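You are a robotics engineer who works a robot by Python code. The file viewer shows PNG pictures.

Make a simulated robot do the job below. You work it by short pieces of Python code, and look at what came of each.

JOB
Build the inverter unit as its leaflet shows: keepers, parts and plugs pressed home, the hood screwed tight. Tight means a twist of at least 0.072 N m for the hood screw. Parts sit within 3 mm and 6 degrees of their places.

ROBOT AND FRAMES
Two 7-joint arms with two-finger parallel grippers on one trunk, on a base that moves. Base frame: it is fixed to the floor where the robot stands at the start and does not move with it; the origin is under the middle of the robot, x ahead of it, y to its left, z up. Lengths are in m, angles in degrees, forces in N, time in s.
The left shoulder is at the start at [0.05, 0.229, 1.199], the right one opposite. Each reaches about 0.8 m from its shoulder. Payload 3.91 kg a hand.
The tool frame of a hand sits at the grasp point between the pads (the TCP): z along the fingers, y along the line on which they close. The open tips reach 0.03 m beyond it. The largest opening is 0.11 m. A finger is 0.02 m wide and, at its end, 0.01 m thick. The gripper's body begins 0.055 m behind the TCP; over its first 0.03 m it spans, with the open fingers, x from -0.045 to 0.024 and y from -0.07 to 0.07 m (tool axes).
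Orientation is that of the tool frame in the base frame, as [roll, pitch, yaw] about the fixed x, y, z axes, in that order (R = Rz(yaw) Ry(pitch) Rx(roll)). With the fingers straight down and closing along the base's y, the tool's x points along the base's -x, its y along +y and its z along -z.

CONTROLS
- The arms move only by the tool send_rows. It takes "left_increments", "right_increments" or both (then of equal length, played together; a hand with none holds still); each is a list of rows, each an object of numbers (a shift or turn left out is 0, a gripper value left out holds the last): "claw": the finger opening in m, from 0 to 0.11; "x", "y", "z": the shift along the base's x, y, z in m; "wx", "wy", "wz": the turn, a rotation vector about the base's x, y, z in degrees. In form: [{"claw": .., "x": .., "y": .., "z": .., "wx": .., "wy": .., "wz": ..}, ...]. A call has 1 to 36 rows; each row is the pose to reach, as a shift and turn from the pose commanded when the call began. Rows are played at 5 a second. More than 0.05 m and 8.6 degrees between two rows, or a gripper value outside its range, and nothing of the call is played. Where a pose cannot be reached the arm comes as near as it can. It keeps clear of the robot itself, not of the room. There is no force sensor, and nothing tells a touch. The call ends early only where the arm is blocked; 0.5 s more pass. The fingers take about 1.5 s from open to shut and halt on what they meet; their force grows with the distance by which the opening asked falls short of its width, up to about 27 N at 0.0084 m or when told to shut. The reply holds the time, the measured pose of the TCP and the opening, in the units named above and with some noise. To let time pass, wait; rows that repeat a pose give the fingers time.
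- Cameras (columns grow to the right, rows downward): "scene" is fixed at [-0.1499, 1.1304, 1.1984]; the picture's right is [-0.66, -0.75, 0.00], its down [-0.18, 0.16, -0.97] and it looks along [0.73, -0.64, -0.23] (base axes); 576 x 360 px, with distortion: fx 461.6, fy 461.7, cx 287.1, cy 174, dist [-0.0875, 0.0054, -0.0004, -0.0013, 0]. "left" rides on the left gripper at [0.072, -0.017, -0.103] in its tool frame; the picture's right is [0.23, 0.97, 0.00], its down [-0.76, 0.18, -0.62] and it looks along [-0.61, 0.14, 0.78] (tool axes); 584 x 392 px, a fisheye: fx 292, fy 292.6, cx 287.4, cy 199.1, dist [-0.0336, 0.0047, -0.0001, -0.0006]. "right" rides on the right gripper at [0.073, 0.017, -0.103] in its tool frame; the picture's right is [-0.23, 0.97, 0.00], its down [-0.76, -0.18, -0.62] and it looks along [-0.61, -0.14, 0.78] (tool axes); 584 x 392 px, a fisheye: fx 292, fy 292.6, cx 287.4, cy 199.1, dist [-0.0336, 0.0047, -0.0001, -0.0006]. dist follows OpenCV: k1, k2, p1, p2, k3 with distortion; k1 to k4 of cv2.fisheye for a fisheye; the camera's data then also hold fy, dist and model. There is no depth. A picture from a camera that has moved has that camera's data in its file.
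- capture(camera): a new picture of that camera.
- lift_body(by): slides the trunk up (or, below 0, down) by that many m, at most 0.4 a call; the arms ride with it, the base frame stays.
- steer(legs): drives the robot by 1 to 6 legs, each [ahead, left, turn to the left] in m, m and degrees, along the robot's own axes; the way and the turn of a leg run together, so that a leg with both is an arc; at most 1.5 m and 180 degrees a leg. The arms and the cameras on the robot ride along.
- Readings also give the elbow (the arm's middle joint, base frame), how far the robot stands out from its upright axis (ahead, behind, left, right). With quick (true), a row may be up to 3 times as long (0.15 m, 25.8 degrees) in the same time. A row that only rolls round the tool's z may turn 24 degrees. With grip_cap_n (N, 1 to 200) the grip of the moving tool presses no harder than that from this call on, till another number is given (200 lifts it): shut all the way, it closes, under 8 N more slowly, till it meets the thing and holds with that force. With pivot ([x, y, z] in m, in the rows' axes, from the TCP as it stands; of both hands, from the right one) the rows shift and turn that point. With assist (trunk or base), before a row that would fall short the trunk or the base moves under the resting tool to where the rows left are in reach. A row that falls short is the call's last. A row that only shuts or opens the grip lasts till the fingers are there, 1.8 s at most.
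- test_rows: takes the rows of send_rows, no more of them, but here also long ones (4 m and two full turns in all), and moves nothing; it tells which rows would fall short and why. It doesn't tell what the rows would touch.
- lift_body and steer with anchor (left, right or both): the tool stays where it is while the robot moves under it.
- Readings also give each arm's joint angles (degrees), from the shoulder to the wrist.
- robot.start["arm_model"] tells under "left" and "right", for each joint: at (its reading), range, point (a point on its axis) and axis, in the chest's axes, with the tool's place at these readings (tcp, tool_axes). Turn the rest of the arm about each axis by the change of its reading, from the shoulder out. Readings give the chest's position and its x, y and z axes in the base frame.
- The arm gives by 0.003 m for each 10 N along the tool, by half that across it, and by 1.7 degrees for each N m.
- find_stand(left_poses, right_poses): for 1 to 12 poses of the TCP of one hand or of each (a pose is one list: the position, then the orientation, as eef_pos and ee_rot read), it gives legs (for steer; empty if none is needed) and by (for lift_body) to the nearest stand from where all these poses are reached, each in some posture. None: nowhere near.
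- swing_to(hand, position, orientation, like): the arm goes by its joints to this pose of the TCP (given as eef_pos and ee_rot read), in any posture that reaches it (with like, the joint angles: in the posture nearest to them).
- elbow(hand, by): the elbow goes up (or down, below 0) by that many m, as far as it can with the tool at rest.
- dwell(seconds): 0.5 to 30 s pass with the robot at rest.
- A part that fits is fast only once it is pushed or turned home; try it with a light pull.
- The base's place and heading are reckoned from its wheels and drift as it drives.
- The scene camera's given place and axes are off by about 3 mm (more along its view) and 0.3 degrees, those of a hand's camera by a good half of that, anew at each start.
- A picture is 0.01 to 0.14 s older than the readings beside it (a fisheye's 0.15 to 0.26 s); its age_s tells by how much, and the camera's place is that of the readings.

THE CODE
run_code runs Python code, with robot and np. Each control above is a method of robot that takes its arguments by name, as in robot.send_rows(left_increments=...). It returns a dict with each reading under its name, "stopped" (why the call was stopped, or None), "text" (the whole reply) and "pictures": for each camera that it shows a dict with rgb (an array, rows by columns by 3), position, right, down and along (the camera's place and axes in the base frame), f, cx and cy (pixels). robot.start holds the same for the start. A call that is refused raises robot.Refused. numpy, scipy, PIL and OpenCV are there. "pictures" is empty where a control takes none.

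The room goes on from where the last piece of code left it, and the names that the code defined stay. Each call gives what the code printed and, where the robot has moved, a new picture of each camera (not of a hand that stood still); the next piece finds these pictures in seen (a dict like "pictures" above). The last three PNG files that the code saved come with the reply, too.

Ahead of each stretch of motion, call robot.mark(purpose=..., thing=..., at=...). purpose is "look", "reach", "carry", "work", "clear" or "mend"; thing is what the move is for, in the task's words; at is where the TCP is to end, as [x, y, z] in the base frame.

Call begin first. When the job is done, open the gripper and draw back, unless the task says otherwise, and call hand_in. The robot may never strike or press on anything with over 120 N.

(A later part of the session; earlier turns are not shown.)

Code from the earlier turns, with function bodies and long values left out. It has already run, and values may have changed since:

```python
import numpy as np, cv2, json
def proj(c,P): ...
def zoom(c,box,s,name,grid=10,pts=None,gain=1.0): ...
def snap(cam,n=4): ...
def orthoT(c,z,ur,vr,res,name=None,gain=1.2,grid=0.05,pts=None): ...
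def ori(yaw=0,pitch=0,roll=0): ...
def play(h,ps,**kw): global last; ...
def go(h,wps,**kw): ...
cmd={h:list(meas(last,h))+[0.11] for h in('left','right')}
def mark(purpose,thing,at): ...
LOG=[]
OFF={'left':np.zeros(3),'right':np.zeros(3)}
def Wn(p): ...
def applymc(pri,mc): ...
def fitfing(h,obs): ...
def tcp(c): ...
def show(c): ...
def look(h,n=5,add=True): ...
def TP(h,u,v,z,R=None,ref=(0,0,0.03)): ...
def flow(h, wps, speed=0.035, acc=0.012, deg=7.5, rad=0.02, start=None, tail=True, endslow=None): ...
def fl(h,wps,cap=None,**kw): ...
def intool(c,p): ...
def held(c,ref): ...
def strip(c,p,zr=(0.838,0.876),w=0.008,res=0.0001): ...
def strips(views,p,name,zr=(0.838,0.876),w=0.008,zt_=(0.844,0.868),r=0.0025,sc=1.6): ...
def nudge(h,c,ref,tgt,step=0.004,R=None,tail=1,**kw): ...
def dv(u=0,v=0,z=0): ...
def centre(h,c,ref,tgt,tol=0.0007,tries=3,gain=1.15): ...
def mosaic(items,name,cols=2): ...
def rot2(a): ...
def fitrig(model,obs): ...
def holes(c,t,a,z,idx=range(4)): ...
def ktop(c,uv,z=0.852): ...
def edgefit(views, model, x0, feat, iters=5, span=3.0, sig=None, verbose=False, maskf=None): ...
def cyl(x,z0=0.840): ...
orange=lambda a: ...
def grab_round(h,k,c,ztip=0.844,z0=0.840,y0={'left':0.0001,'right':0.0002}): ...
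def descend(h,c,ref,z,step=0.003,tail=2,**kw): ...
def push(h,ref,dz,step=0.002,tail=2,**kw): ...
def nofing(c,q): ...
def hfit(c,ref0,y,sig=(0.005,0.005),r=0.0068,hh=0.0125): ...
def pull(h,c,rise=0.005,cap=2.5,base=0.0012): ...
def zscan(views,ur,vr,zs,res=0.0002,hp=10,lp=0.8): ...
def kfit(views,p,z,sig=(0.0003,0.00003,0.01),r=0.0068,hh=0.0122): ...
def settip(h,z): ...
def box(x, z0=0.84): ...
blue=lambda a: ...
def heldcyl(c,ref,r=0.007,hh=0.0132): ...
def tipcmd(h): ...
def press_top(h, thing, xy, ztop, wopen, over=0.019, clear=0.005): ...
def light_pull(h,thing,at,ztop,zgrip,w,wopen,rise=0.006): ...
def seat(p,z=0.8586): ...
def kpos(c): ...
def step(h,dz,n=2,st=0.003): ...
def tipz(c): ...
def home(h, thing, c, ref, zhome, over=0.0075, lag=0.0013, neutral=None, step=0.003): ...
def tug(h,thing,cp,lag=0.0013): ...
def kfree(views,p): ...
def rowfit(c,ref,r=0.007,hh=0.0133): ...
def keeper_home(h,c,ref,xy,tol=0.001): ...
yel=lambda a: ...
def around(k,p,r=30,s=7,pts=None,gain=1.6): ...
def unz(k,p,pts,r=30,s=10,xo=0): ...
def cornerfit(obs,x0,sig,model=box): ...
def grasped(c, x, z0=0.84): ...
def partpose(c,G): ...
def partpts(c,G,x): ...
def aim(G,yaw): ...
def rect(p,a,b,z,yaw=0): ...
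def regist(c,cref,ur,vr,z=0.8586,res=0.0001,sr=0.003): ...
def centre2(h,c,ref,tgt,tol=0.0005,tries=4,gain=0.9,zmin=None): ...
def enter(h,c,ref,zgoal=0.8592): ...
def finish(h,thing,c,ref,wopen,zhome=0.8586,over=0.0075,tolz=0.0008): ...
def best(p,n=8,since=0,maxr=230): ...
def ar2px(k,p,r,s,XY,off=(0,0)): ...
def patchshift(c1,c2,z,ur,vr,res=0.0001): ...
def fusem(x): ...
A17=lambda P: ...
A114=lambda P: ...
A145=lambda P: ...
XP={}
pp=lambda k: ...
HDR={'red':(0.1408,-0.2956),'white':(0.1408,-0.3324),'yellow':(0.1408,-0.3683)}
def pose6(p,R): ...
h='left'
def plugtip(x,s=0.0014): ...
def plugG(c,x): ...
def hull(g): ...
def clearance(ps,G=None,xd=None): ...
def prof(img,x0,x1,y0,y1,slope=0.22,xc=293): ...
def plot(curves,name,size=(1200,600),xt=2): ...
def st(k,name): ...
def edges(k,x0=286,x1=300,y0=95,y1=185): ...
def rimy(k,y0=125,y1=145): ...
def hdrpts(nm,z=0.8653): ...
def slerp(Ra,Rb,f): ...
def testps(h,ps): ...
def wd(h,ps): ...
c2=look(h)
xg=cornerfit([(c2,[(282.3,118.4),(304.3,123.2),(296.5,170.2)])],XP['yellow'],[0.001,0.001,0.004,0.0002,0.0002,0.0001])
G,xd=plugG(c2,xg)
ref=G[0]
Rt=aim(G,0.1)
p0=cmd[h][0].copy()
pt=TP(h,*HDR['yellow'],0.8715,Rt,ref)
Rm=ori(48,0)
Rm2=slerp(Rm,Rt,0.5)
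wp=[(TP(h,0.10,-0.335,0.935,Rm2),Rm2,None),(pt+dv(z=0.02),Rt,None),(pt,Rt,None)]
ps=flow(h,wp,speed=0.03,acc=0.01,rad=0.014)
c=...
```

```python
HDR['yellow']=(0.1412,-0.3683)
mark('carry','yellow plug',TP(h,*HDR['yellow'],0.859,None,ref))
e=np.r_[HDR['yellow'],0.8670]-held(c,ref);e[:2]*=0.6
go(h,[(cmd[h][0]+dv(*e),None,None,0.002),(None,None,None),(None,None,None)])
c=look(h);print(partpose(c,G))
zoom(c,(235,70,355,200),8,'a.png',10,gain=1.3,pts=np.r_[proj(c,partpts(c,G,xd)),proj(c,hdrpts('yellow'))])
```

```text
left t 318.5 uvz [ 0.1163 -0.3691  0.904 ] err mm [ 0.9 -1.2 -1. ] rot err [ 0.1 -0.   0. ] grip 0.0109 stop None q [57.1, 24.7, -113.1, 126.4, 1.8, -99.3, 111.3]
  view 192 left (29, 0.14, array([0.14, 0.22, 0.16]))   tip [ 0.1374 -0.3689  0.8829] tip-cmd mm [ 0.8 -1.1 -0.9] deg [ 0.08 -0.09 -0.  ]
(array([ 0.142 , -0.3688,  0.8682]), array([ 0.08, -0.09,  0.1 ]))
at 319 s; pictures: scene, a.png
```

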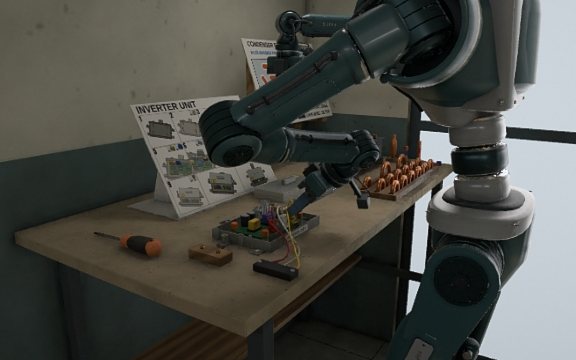

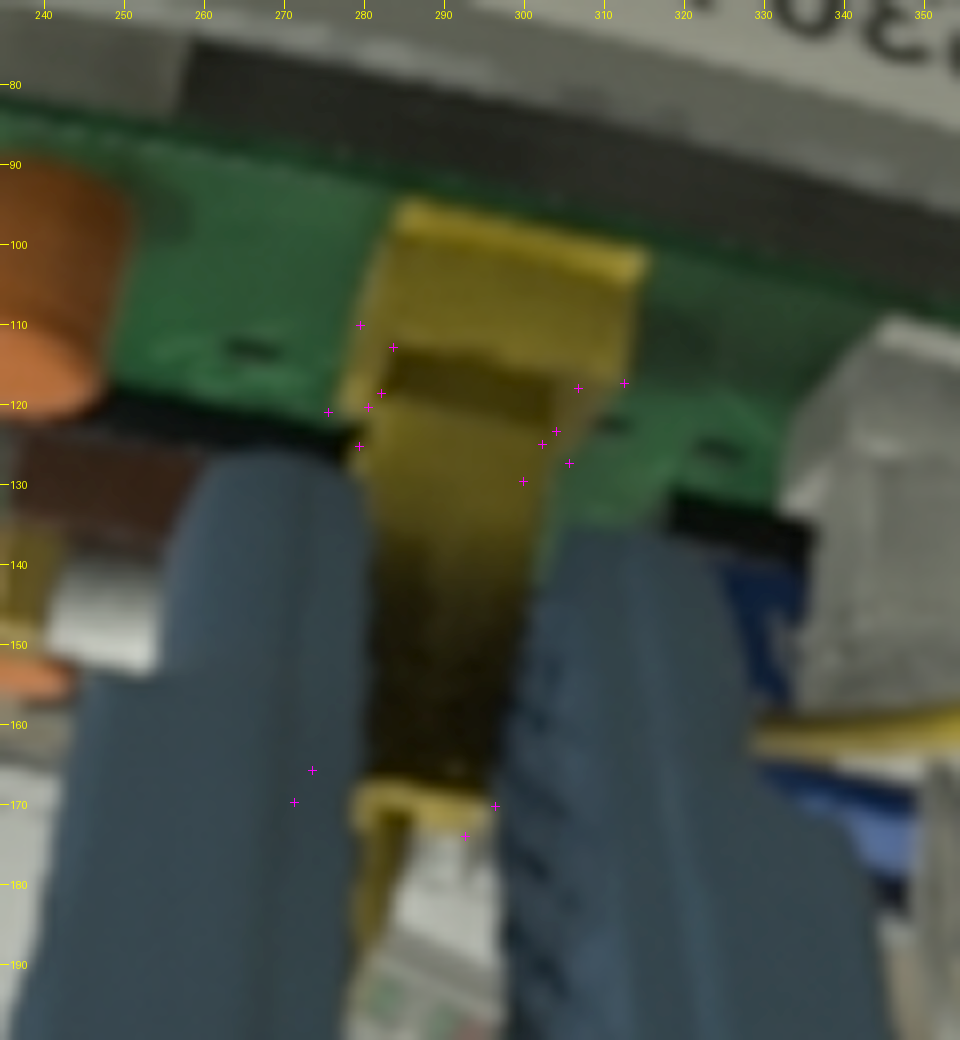

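```python
pb=cmd[h][0].copy()
go(h,[(pb+dv(-0.0006,0.0002,-0.0015),None,None),(pb+dv(-0.0006,0.0002,-0.007),None,None,0.0015),(None,None,None),(None,None,None)])
c=look(h);print(partpose(c,G))
zoom(c,(235,70,355,200),8,'a.png',10,gain=1.3,pts=np.r_[proj(c,partpts(c,G,xd)),proj(c,hdrpts('yellow'))])
plot([(*edges(LOG[i]),str(i)) for i in (192,len(LOG)-1)],'b.png',xt=5)
```

```text
left t 320.0 uvz [ 0.1149 -0.3672  0.8988] err mm [0.1 0.5 0.8] rot err [ 0.1 -0.2  0. ] grip 0.0109 stop None q [56.5, 24.9, -113.5, 126.0, 0.8, -98.8, 111.5]
  view 193 left (26, 0.13, array([0.13, 0.18, 0.17]))   tip [ 0.1363 -0.368   0.8784] tip-cmd mm [ 0.2 -0.3  1.6] deg [-0.02 -0.27 -0.04]
(array([ 0.1408, -0.3679,  0.8637]), array([-0.02, -0.27,  0.06]))
at 320 s; pictures: scene, left, a.png, b.png
```

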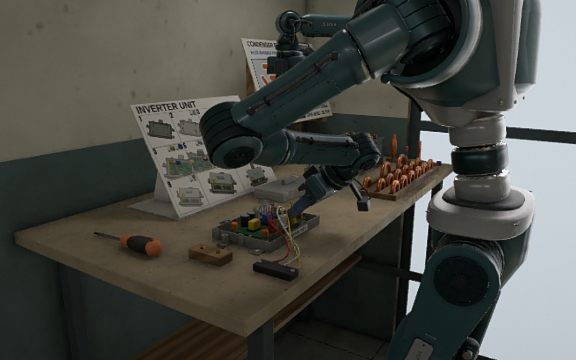

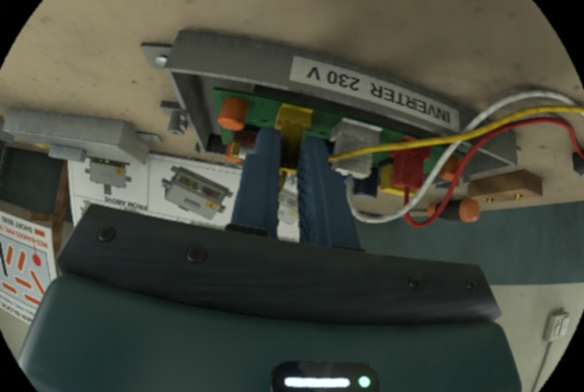

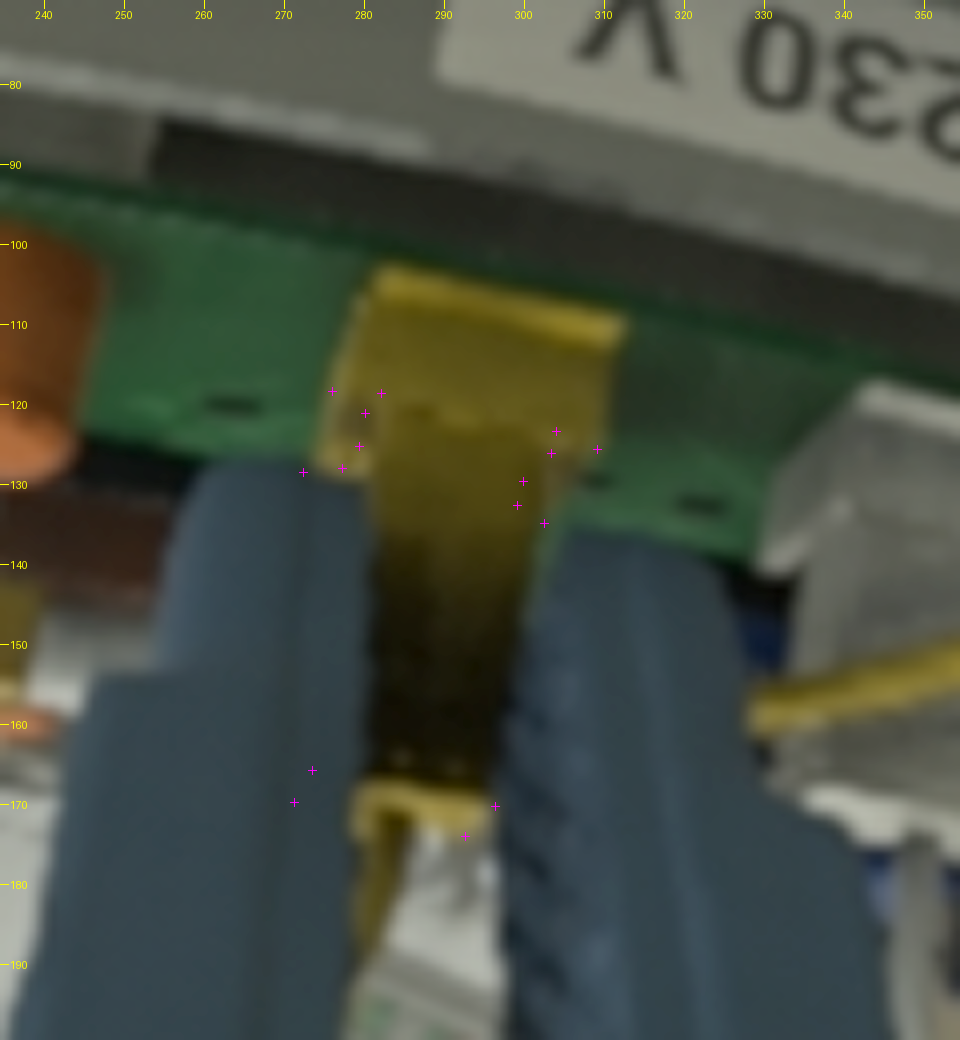

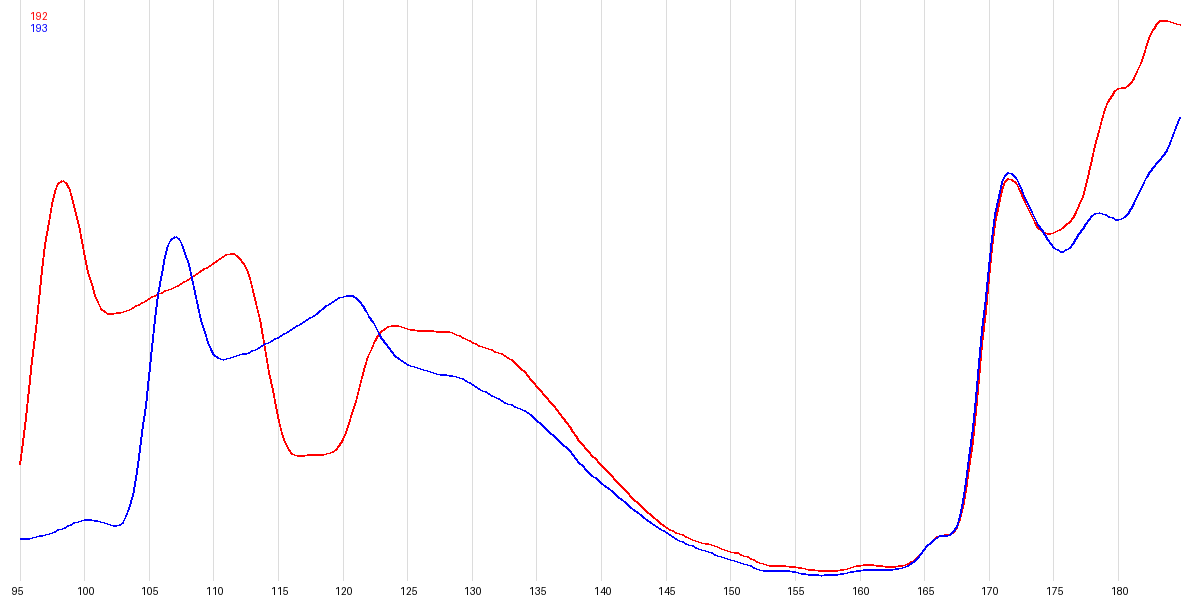

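```python
mark('work','yellow plug',cmd[h][0]+dv(0,0,-0.005))
go(h,[(cmd[h][0]+dv(0.0001,-0.0003,-0.006),None,None,0.002),(None,None,None),(None,None,None)])
c=look(h);print(partpose(c,G))
if held(c,ref)[2]<0.8618:
    go(h,[(cmd[h][0]+dv(0,0,-0.0085),None,None,0.0029),(None,None,None),(None,None,None)])
    cp=look(h);print(partpose(cp,G),rimy(cp,128,145))
    zoom(cp,(235,70,355,200),8,'a.png',10,gain=1.3,pts=np.r_[proj(cp,partpts(cp,G,xd)),proj(cp,hdrpts('yellow'))])
plot([(*edges(LOG[i]),str(i)) for i in range(192,len(LOG))],'b.png',xt=5)
```

```text
left t 321.4 uvz [ 0.1141 -0.3676  0.8951] err mm [-0.8  0.4  3.1] rot err [ 0.1 -0.8  0. ] grip 0.0109 stop None q [55.9, 24.8, -114.0, 125.1, -0.4, -98.4, 111.9]
  view 194 left (27, 0.14, array([0.1 , 0.14, 0.14]))   tip [ 0.1362 -0.3681  0.874 ] tip-cmd mm [ 0.1 -0.1  3.2] deg [-0.09 -0.76 -0.01]
(array([ 0.141 , -0.3679,  0.8594]), array([-0.09, -0.76,  0.09]))
left t 322.4 uvz [ 0.1139 -0.3684  0.8937] err mm [-1.  -0.4 10.2] rot err [ 0.4 -1.7  0.4] grip 0.0109 stop None q [55.3, 24.4, -114.3, 124.4, -1.8, -98.9, 112.2]
  view 195 left (29, 0.15, array([0.1 , 0.15, 0.13]))   tip [ 0.1363 -0.3685  0.872 ] tip-cmd mm [ 0.1 -0.5  9.7] deg [-0.04 -1.73  0.27]
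(array([ 0.1412, -0.3683,  0.8575]), array([-0.04, -1.73,  0.37])) 134.75
at 322 s; pictures: scene, left, a.png, b.png
```

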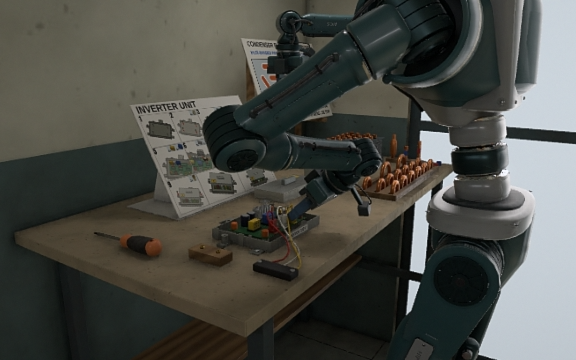

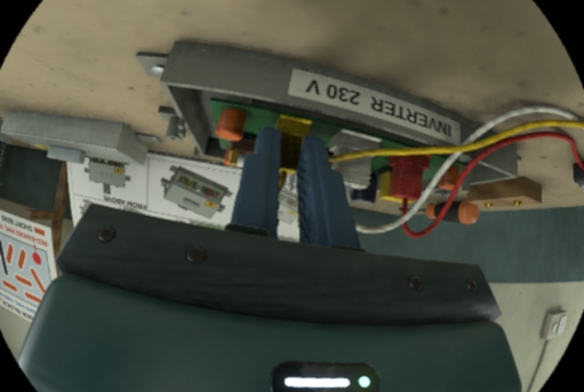

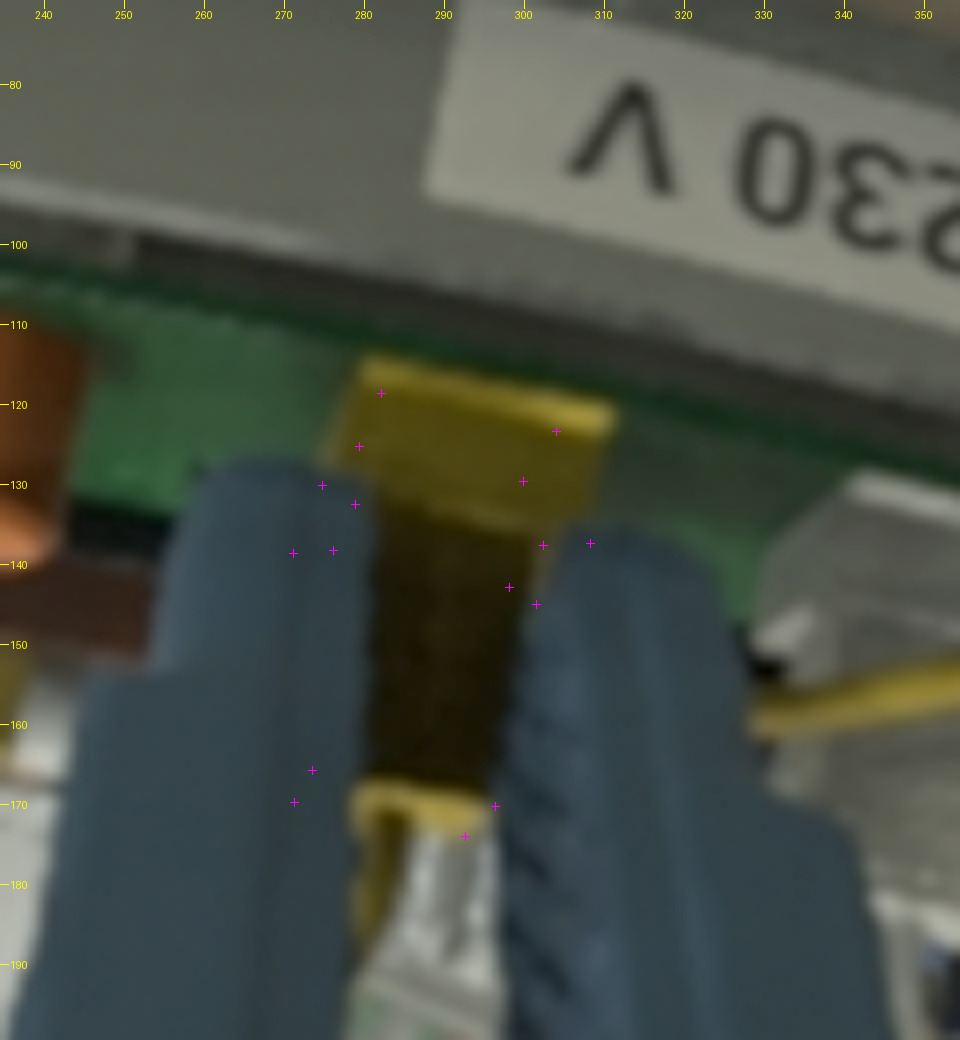

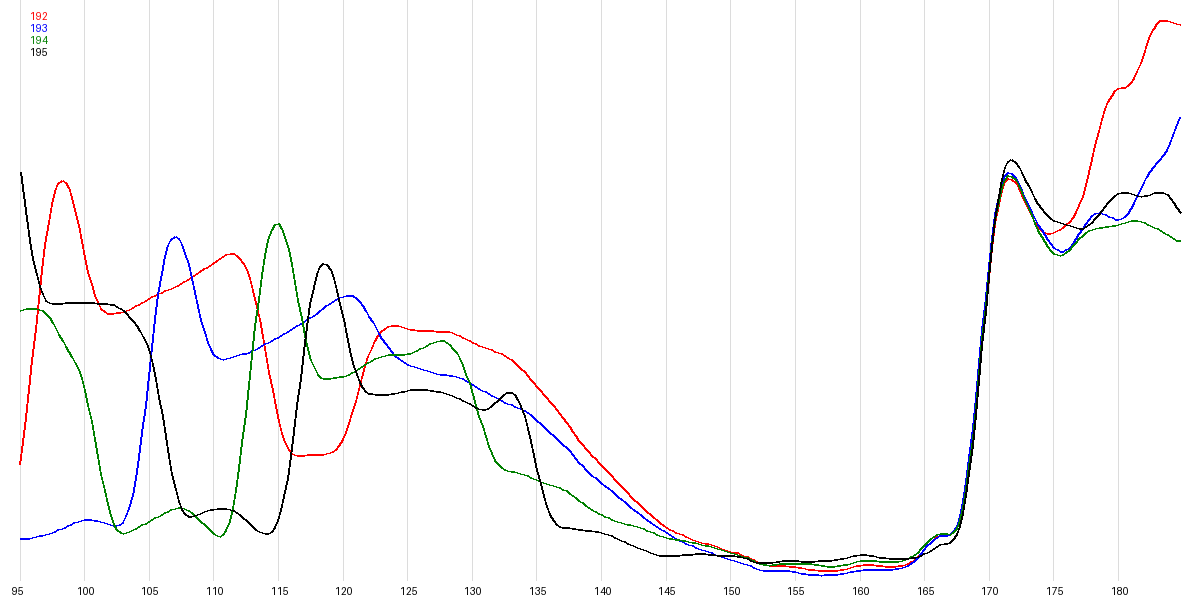

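```python
ct,r=tug(h,'yellow plug',cp,lag=0.0027);print(partpose(ct,G),rimy(cp,128,145),rimy(ct,128,145))
if rimy(cp,128,145)-rimy(ct,128,145)<1.6:
    mark('clear','yellow plug',cmd[h][0])
    go(h,[(None,None,0.018)]);cr=look(h);print('   sprang mm',round((tipz(cr)-tipz(ct))*1000,2))
    zoom(cr,(235,70,385,220),6,'a.png',10,gain=1.3,pts=proj(cr,partpts(ct,G,xd)))
plot([(*edges(LOG[i]),str(i)) for i in range(195,len(LOG))],'b.png',xt=5)
s=snap('scene',8);zoom(s,(240,180,330,260),11,'c.png',10,gain=1.6)
```

```text
left t 323.9 uvz [ 0.1146 -0.3676  0.8939] err mm [-0.3  0.4 -2.3] rot err [0.2 0.  0.2] grip 0.0109 stop None q [56.4, 24.5, -114.1, 124.9, 0.8, -98.4, 112.1]
  view 196 left (26, 0.11, array([0.13, 0.18, 0.16]))   tip [ 0.1363 -0.3683  0.8729] tip-cmd mm [ 0.1 -0.3 -2.1] deg [ 0.13 -0.02  0.02]
   tug: hand rose mm 0.91
(array([ 0.1408, -0.3681,  0.8582]), array([ 0.13, -0.02,  0.12])) 134.75 134.0
left t 324.5 uvz [ 0.1121 -0.3683  0.8962] err mm [-2.8 -0.3  0. ] rot err [ 0.1  0.1 -0.5] grip 0.0179 stop None q [56.5, 24.7, -114.3, 125.5, 0.6, -98.2, 111.8]
  view 197 left (34, 0.15, array([0.1 , 0.13, 0.12]))   tip [ 0.1344 -0.3687  0.8742] tip-cmd mm [-1.7 -0.8 -0.8] deg [ 0.11 -0.04 -0.52]
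   sprang mm 1.28
at 325 s; pictures: scene, left, a.png, b.png, c.png
```

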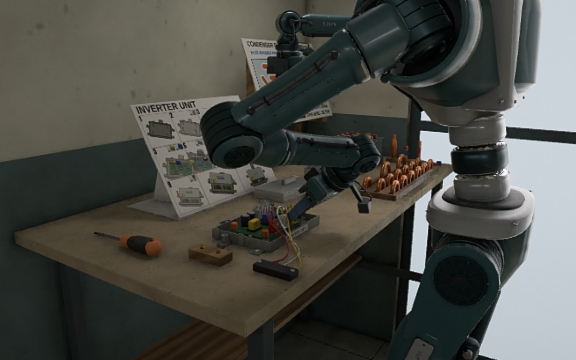

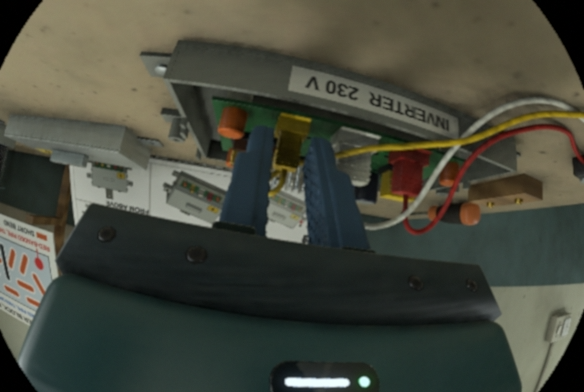

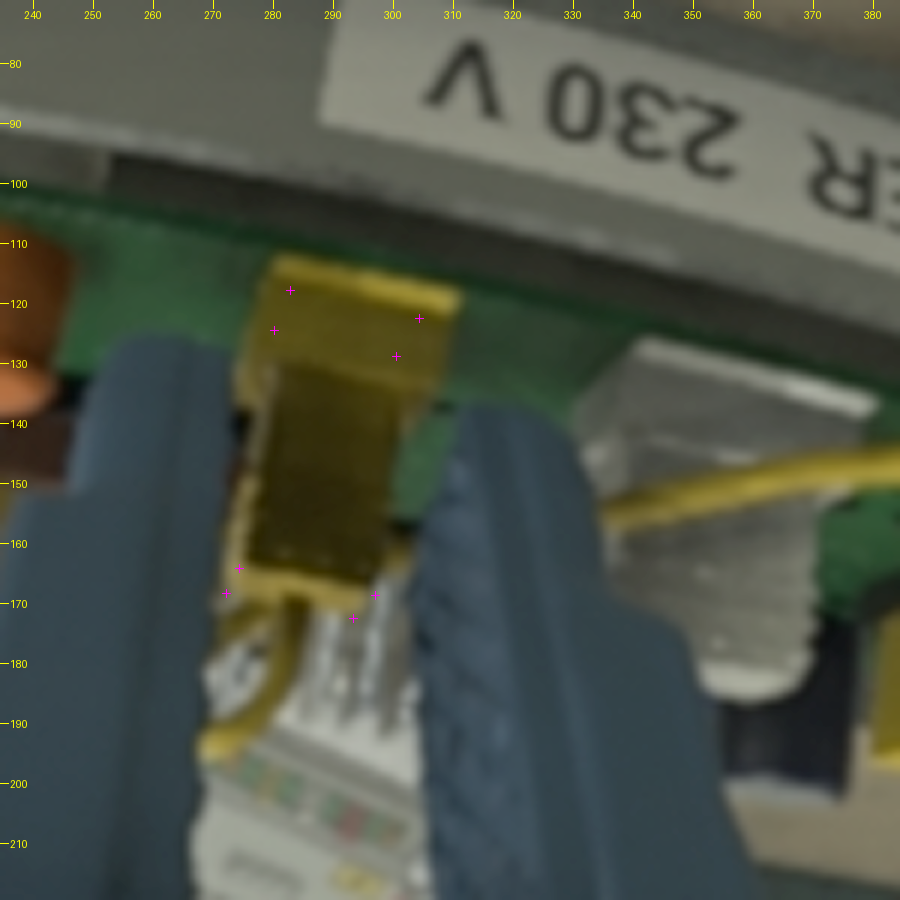

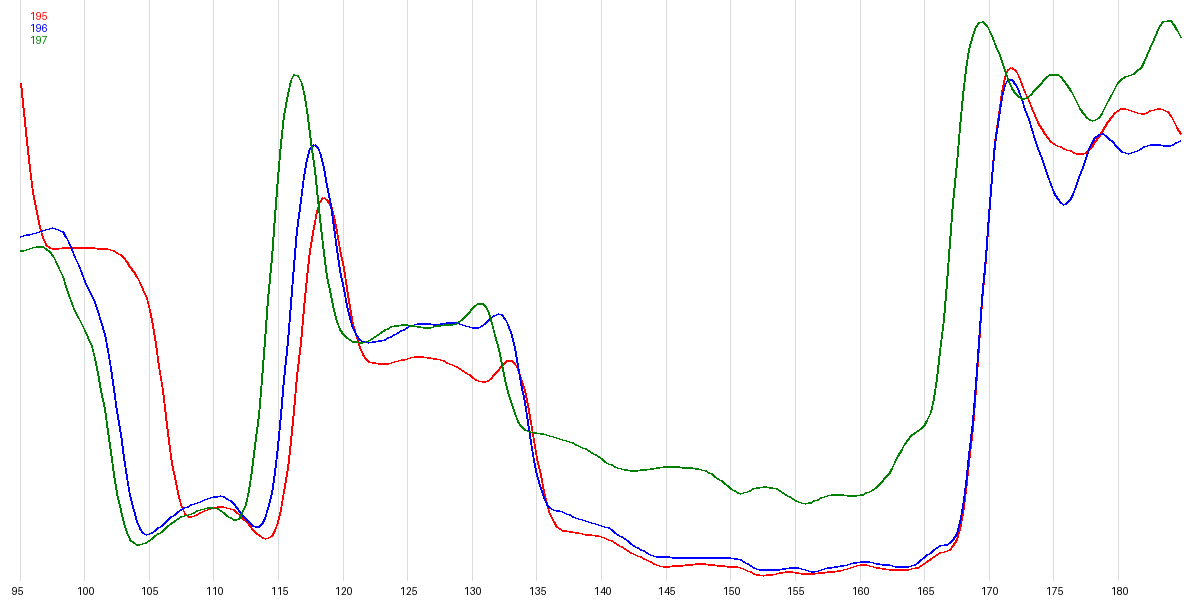

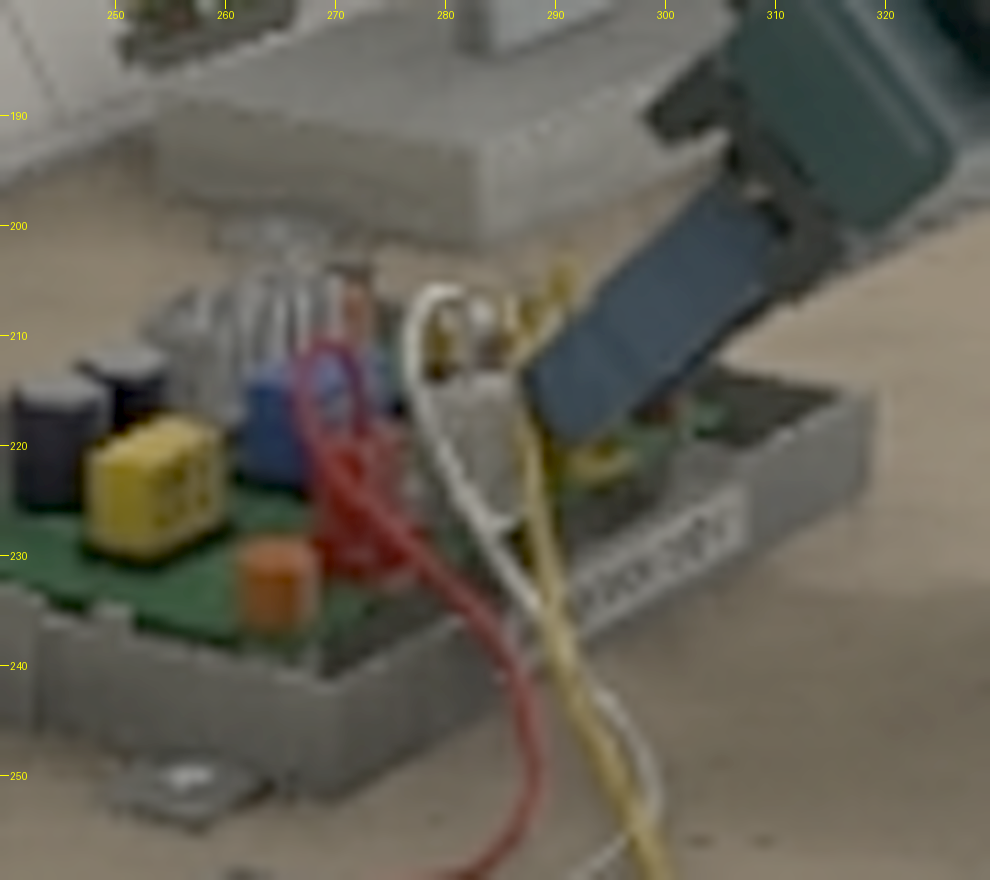

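```python
for nm,p in [('screw',(0.165,-0.155,0.86)),('screw2',(0.205,-0.155,0.86)),('handle',(0.32,-0.10,0.857)),('tip',(0.46,-0.10,0.85)),('bossL',(0.204,-0.216,0.862)),('bossR',(0.205,-0.448,0.862))]:
    print(nm,[(b[1],float(b[0]),b[3].astype(int).tolist()) for b in best(p,12)])
mosaic([around(LOG[i],(0.185,-0.155,0.86),45,5,gain=1.4) for i in (127,187,189,174,186,74)],'a.png',3)
for k,n in[(LOG[150],'b.png'),(LOG[151],'c.png')]: zoom(k,(400,90,584,300) if n=='b.png' else (0,50,150,300),5,n,0,gain=1.2)
```

```text
screw [(74, 0.133, [154, 94]), (138, 0.167, [155, 185]), (139, 0.167, [153, 184]), (29, 0.175, [501, 125]), (30, 0.185, [200, 64]), (28, 0.19, [483, 112]), (188, 0.191, [132, 18]), (189, 0.192, [135, 16]), (27, 0.193, [479, 113]), (124, 0.199, [484, 168]), (123, 0.2, [482, 164]), (125, 0.2, [483, 168])]
screw2 [(74, 0.151, [154, 169]), (151, 0.169, [532, 28]), (152, 0.17, [529, 25]), (29, 0.184, [470, 182]), (28, 0.197, [455, 165]), (30, 0.199, [194, 121]), (27, 0.201, [452, 165]), (188, 0.215, [86, 15]), (189, 0.215, [88, 13]), (124, 0.222, [448, 195]), (123, 0.223, [447, 192]), (125, 0.223, [448, 195])]
handle [(151, 0.188, [437, 217]), (152, 0.189, [436, 214]), (102, 0.2, [289, 199]), (26, 0.219, [528, 195]), (25, 0.238, [509, 172]), (173, 0.392, [413, 208]), (174, 0.392, [414, 207]), (170, 0.393, [413, 203]), (171, 0.393, [413, 205]), (172, 0.393, [413, 203]), (166, 0.394, [413, 199]), (169, 0.394, [412, 202])]
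tip [(119, 0.144, [544, 80]), (118, 0.145, [541, 80]), (117, 0.166, [508, 42]), (102, 0.264, [446, 223]), (173, 0.514, [370, 209]), (174, 0.514, [370, 209]), (166, 0.516, [370, 202]), (169, 0.516, [369, 204]), (170, 0.516, [369, 204]), (171, 0.516, [370, 205]), (172, 0.516, [370, 202]), (167, 0.517, [370, 203])]
bossL [(107, 0.132, [284, 52]), (108, 0.132, [284, 52]), (109, 0.133, [283, 48]), (106, 0.141, [284, 47]), (105, 0.142, [283, 50]), (104, 0.145, [287, 46]), (29, 0.147, [387, 157]), (79, 0.157, [438, 98]), (77, 0.159, [434, 103]), (85, 0.159, [435, 96]), (86, 0.159, [436, 96]), (87, 0.159, [435, 96])]
bossR [(6, 0.144, [399, 163]), (5, 0.145, [397, 161]), (10, 0.148, [185, 169]), (4, 0.159, [381, 140]), (9, 0.163, [194, 151]), (8, 0.17, [202, 142]), (7, 0.173, [203, 139]), (3, 0.174, [433, 129]), (156, 0.174, [172, 166]), (157, 0.174, [172, 167]), (158, 0.174, [173, 166]), (159, 0.174, [176, 164])]
at 325 s; pictures: a.png, b.png, c.png
```

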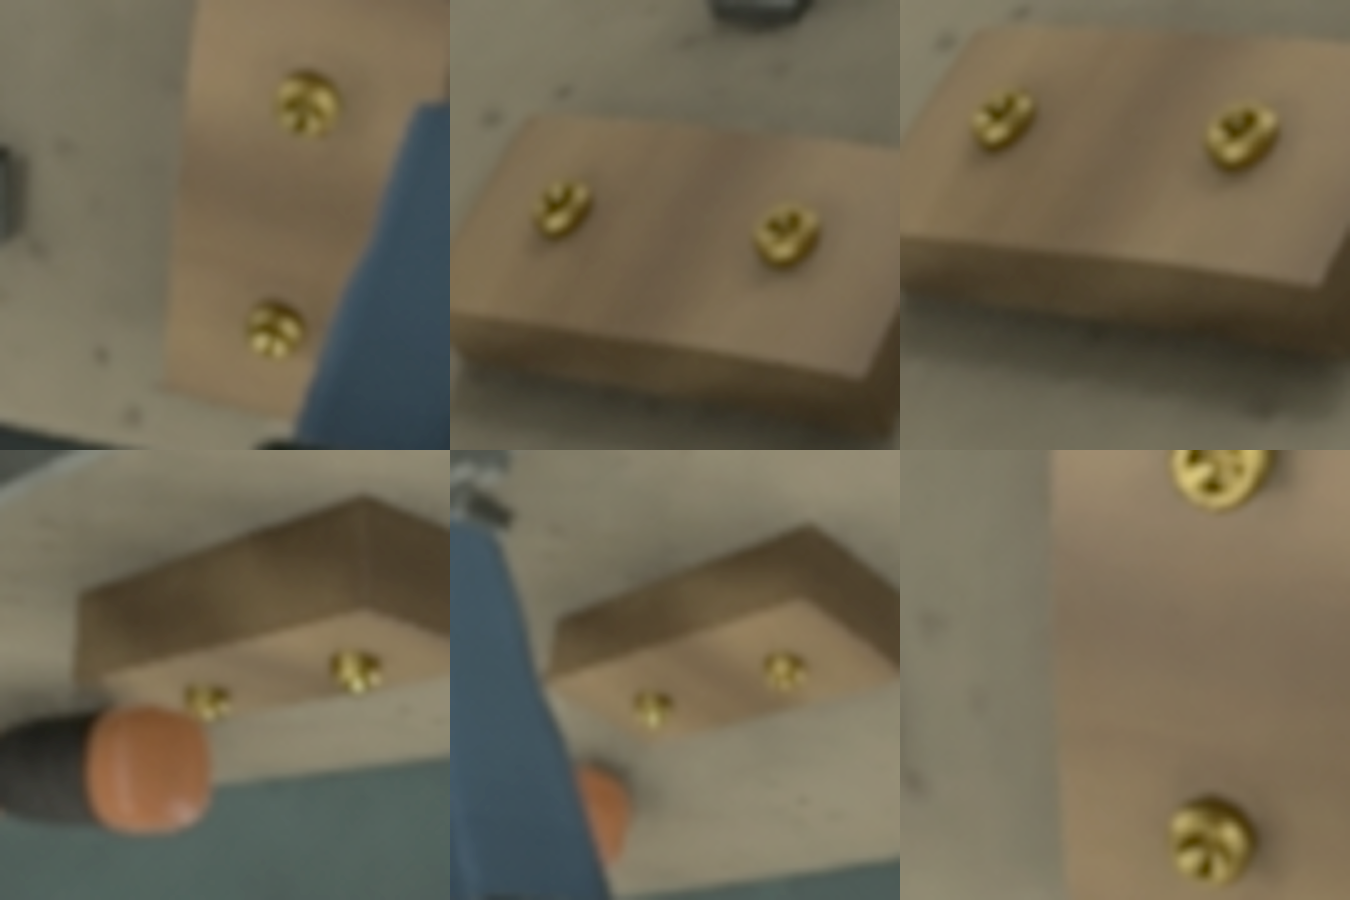

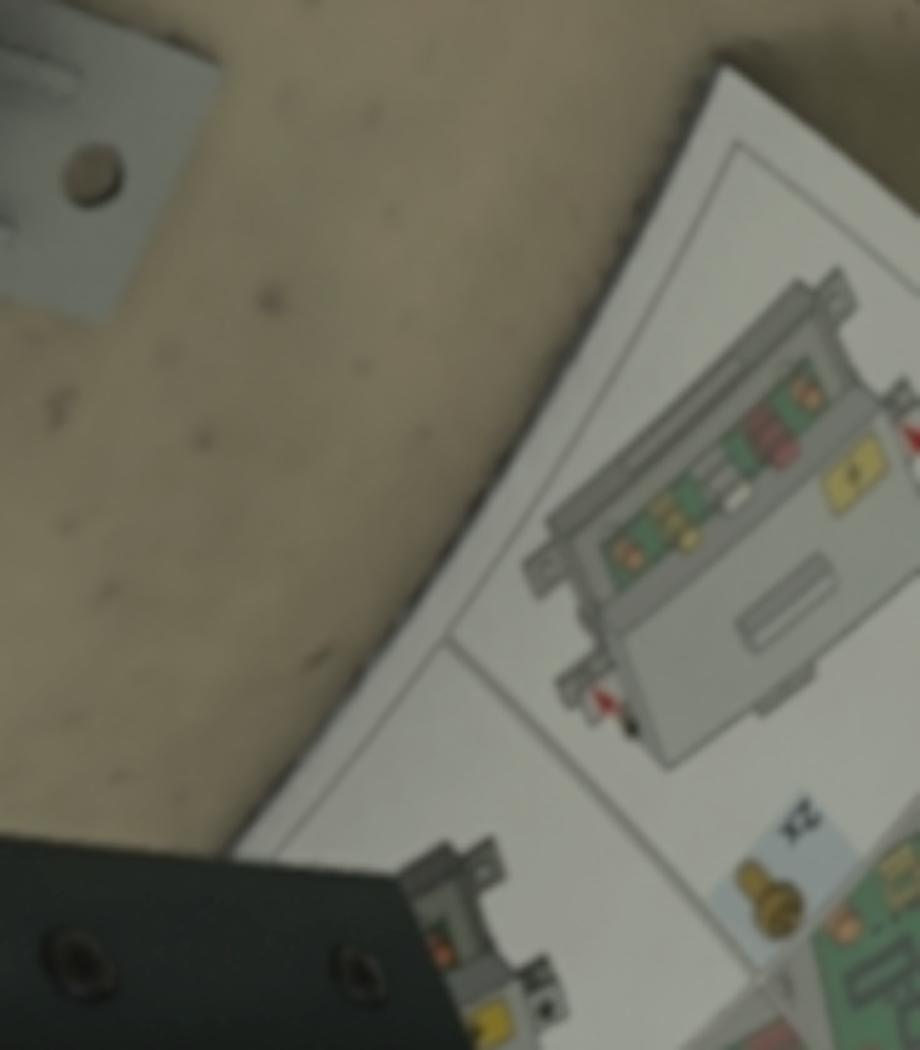

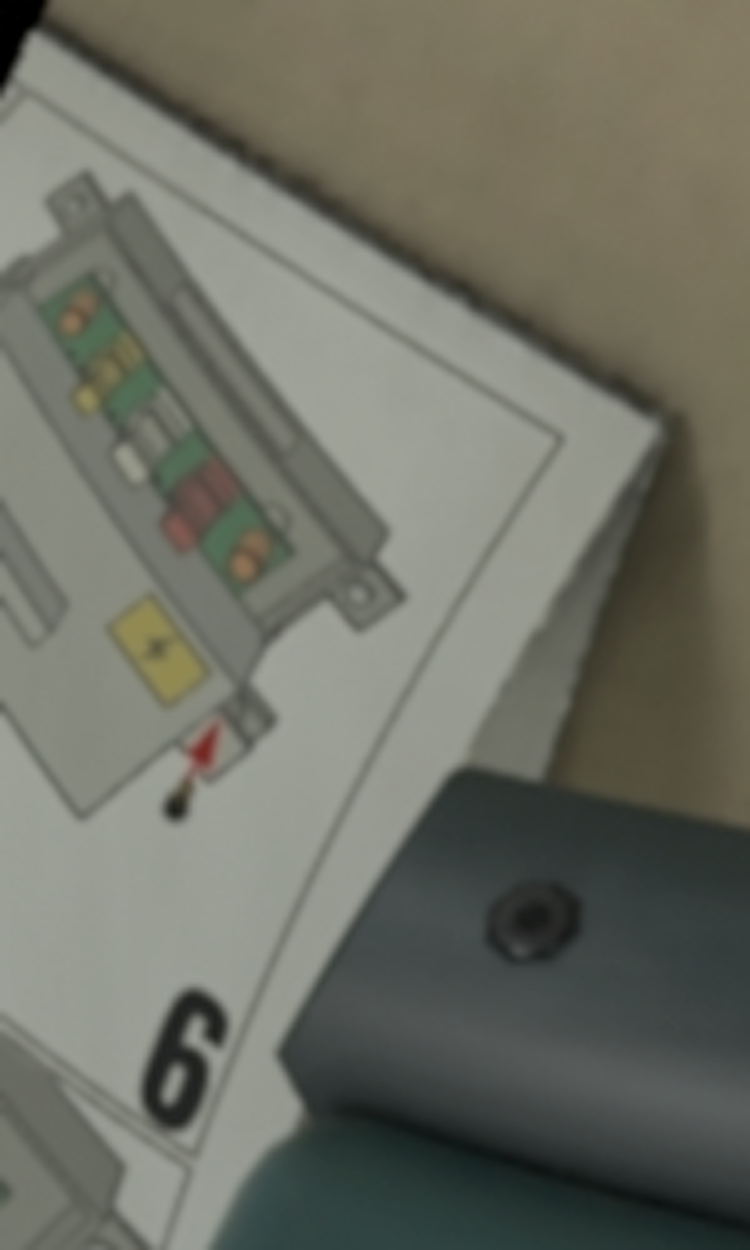

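```python
ims=[orthoT(LOG[i],0.855,(0.25,0.50),(-0.15,-0.05),0.0003,grid=0.02,gain=1.5) for i in (119,117,102,151,160,25)]
mosaic(ims[:4],'a.png',4)
s=snap('scene',8);zoom(s,(85,222,170,265),14,'b.png',5,gain=1.7)
mosaic([around(LOG[i],(0.46,-0.10,0.85),40,7,gain=1.6) for i in (119,117,102,173)],'c.png',2)
```

```text
at 325 s; pictures: a.png, b.png, c.png
```

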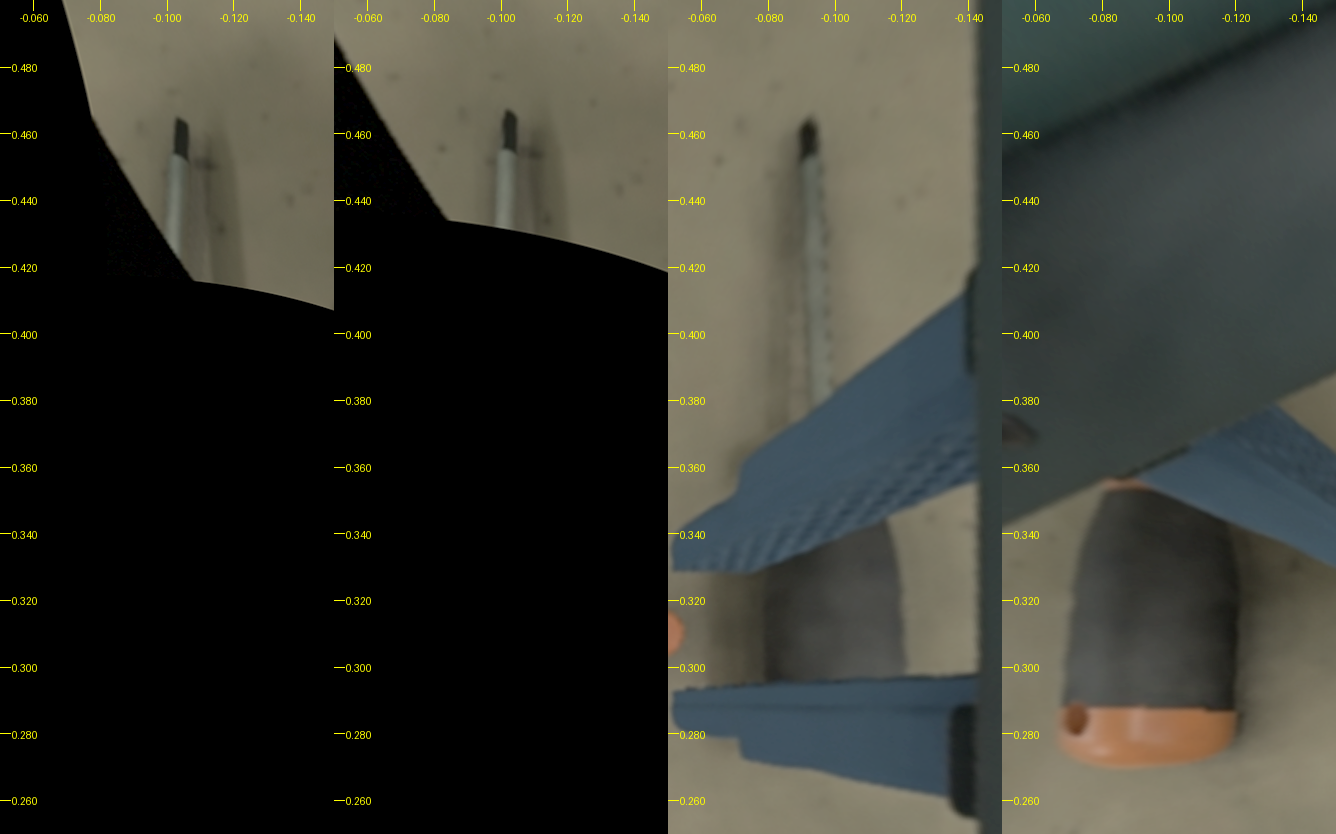

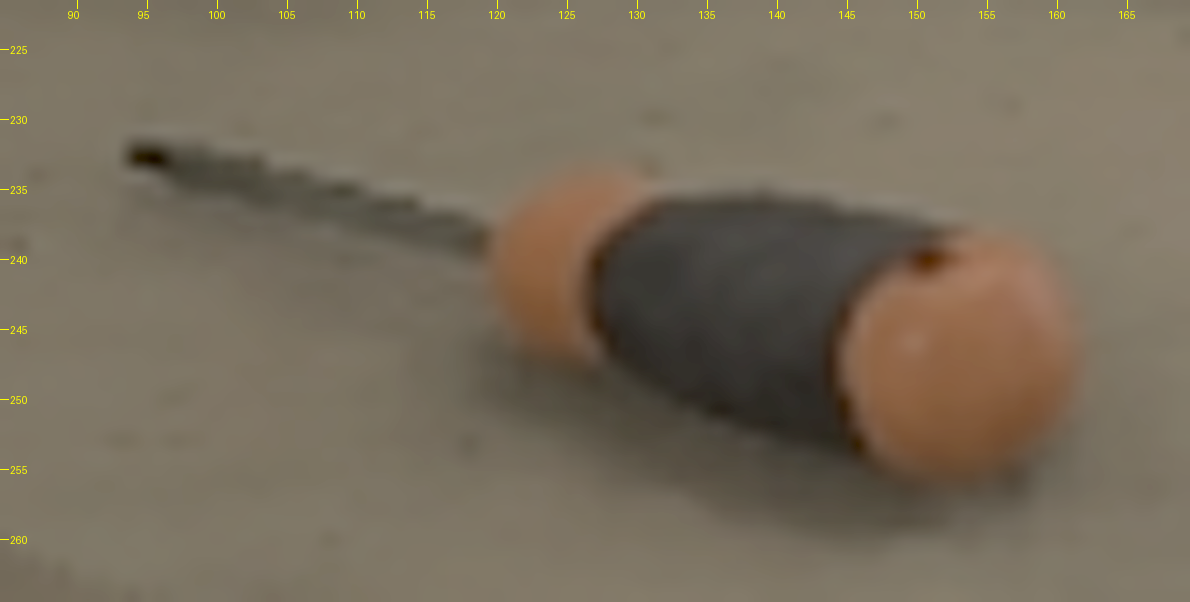

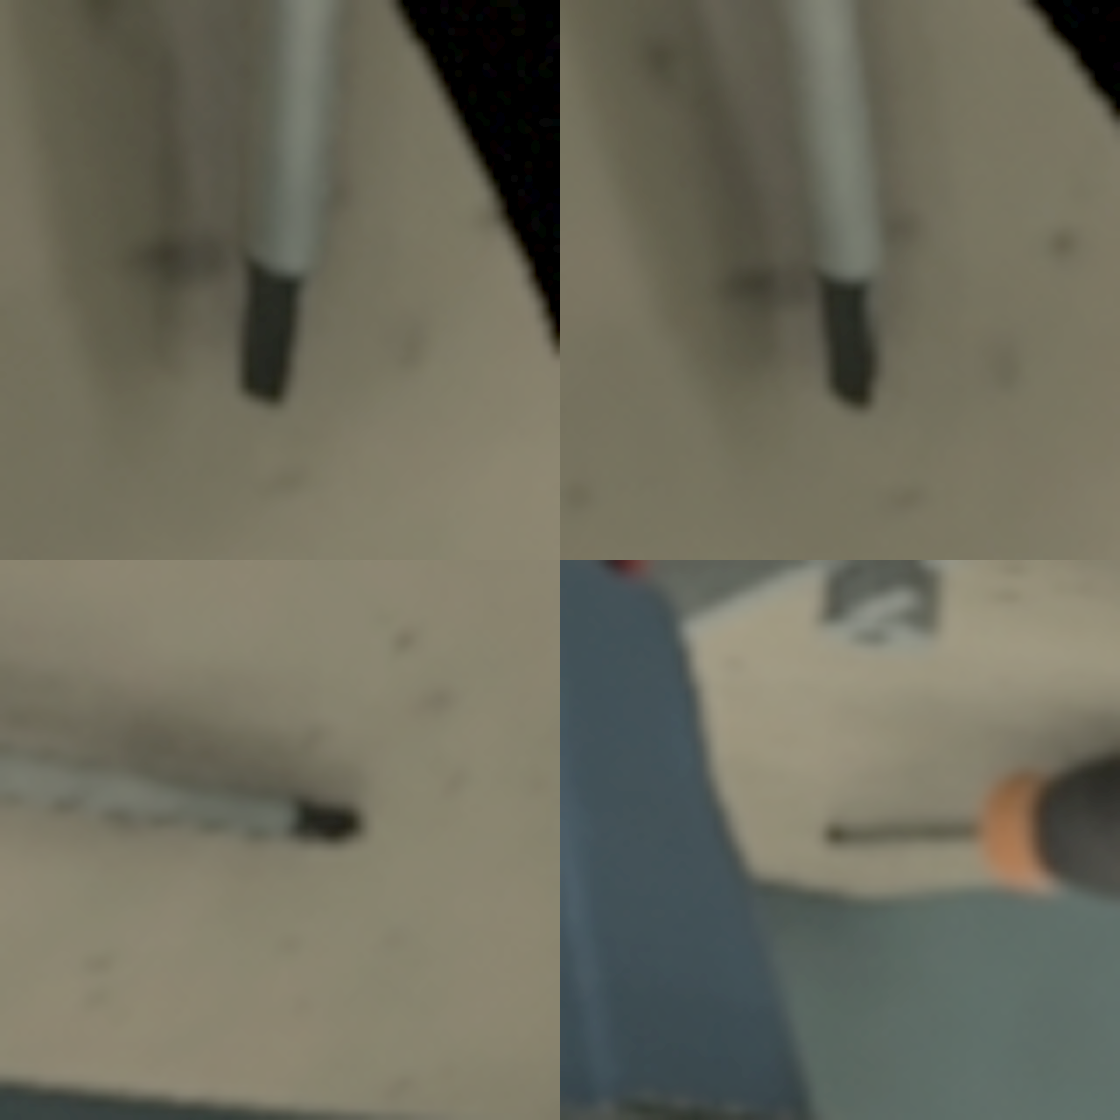

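```python
h='left';p0=cmd[h][0].copy();pr=p0+cmd[h][1].apply([0,0,-0.045])
Rm=ori(-45,5)
wp=[(pr,None,None),(TP(h,0.15,-0.31,0.965,Rm),Rm,0.018)]
ps=flow(h,wp,speed=0.035,acc=0.012,rad=0.016);clearance(ps[::2]);print(wd(h,ps))
if testps(h,ps):
    mark('clear','yellow plug',ps[-1][0])
    play(h,ps)
    cA=look(h)
    zoom(cA,(0,0,584,300),2,'a.png',50,gain=1.4)
    orthoT(cA,0.90,(0.09,0.20),(-0.43,-0.23),0.0002,'b.png',grid=0.01,gain=1.4)
    s=snap('scene',8);zoom(s,(240,180,330,260),11,'c.png',10,gain=1.6)
```

```text
finger [ 0.121 -0.377  0.876] body [ 0.05  -0.298  0.926]  cam [-0.014 -0.385  0.926]
finger [ 0.101 -0.383  0.904] body [ 0.03  -0.429  0.958]  cam [-0.031 -0.372  0.963]
finger [ 0.108 -0.367  0.918] body [ 0.039 -0.404  0.981]  cam [-0.008 -0.338  0.999]
finger [ 0.115 -0.349  0.934] body [ 0.051 -0.379  1.006]  cam [ 0.021 -0.307  1.035]
finger [ 0.123 -0.332  0.95 ] body [ 0.065 -0.355  1.03 ]  cam [ 0.053 -0.281  1.067]
finger [ 0.128 -0.32   0.961] body [ 0.075 -0.341  1.044]  cam [ 0.075 -0.268  1.085]
finger [ 0.137 -0.309  0.964] body [ 0.078 -0.337  1.049]  cam [ 0.081 -0.265  1.09 ]
[0.305 0.287 0.269 0.26  0.256 0.259 0.267 0.279 0.293 0.305 0.314 0.319
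 0.32  0.32 ]
every row is in reach
left t 327.4 uvz [ 0.1485 -0.3083  0.9954] err mm [ 0.3 -0.4 -0.5] rot err [-0.1  0.2 -0.3] grip 0.0179 stop None q [86.2, 42.7, -101.1, 124.2, 76.8, -76.3, 38.1]
  view 198 left (96, 0.09, array([0.19, 0.22, 0.14]))   tip [ 0.1489 -0.3111  0.9649] tip-cmd mm [-1.1 -1.4 -1.1] deg [-0.09 -0.08 -0.1 ]
at 327 s; pictures: scene, left, a.png, b.png, c.png
```

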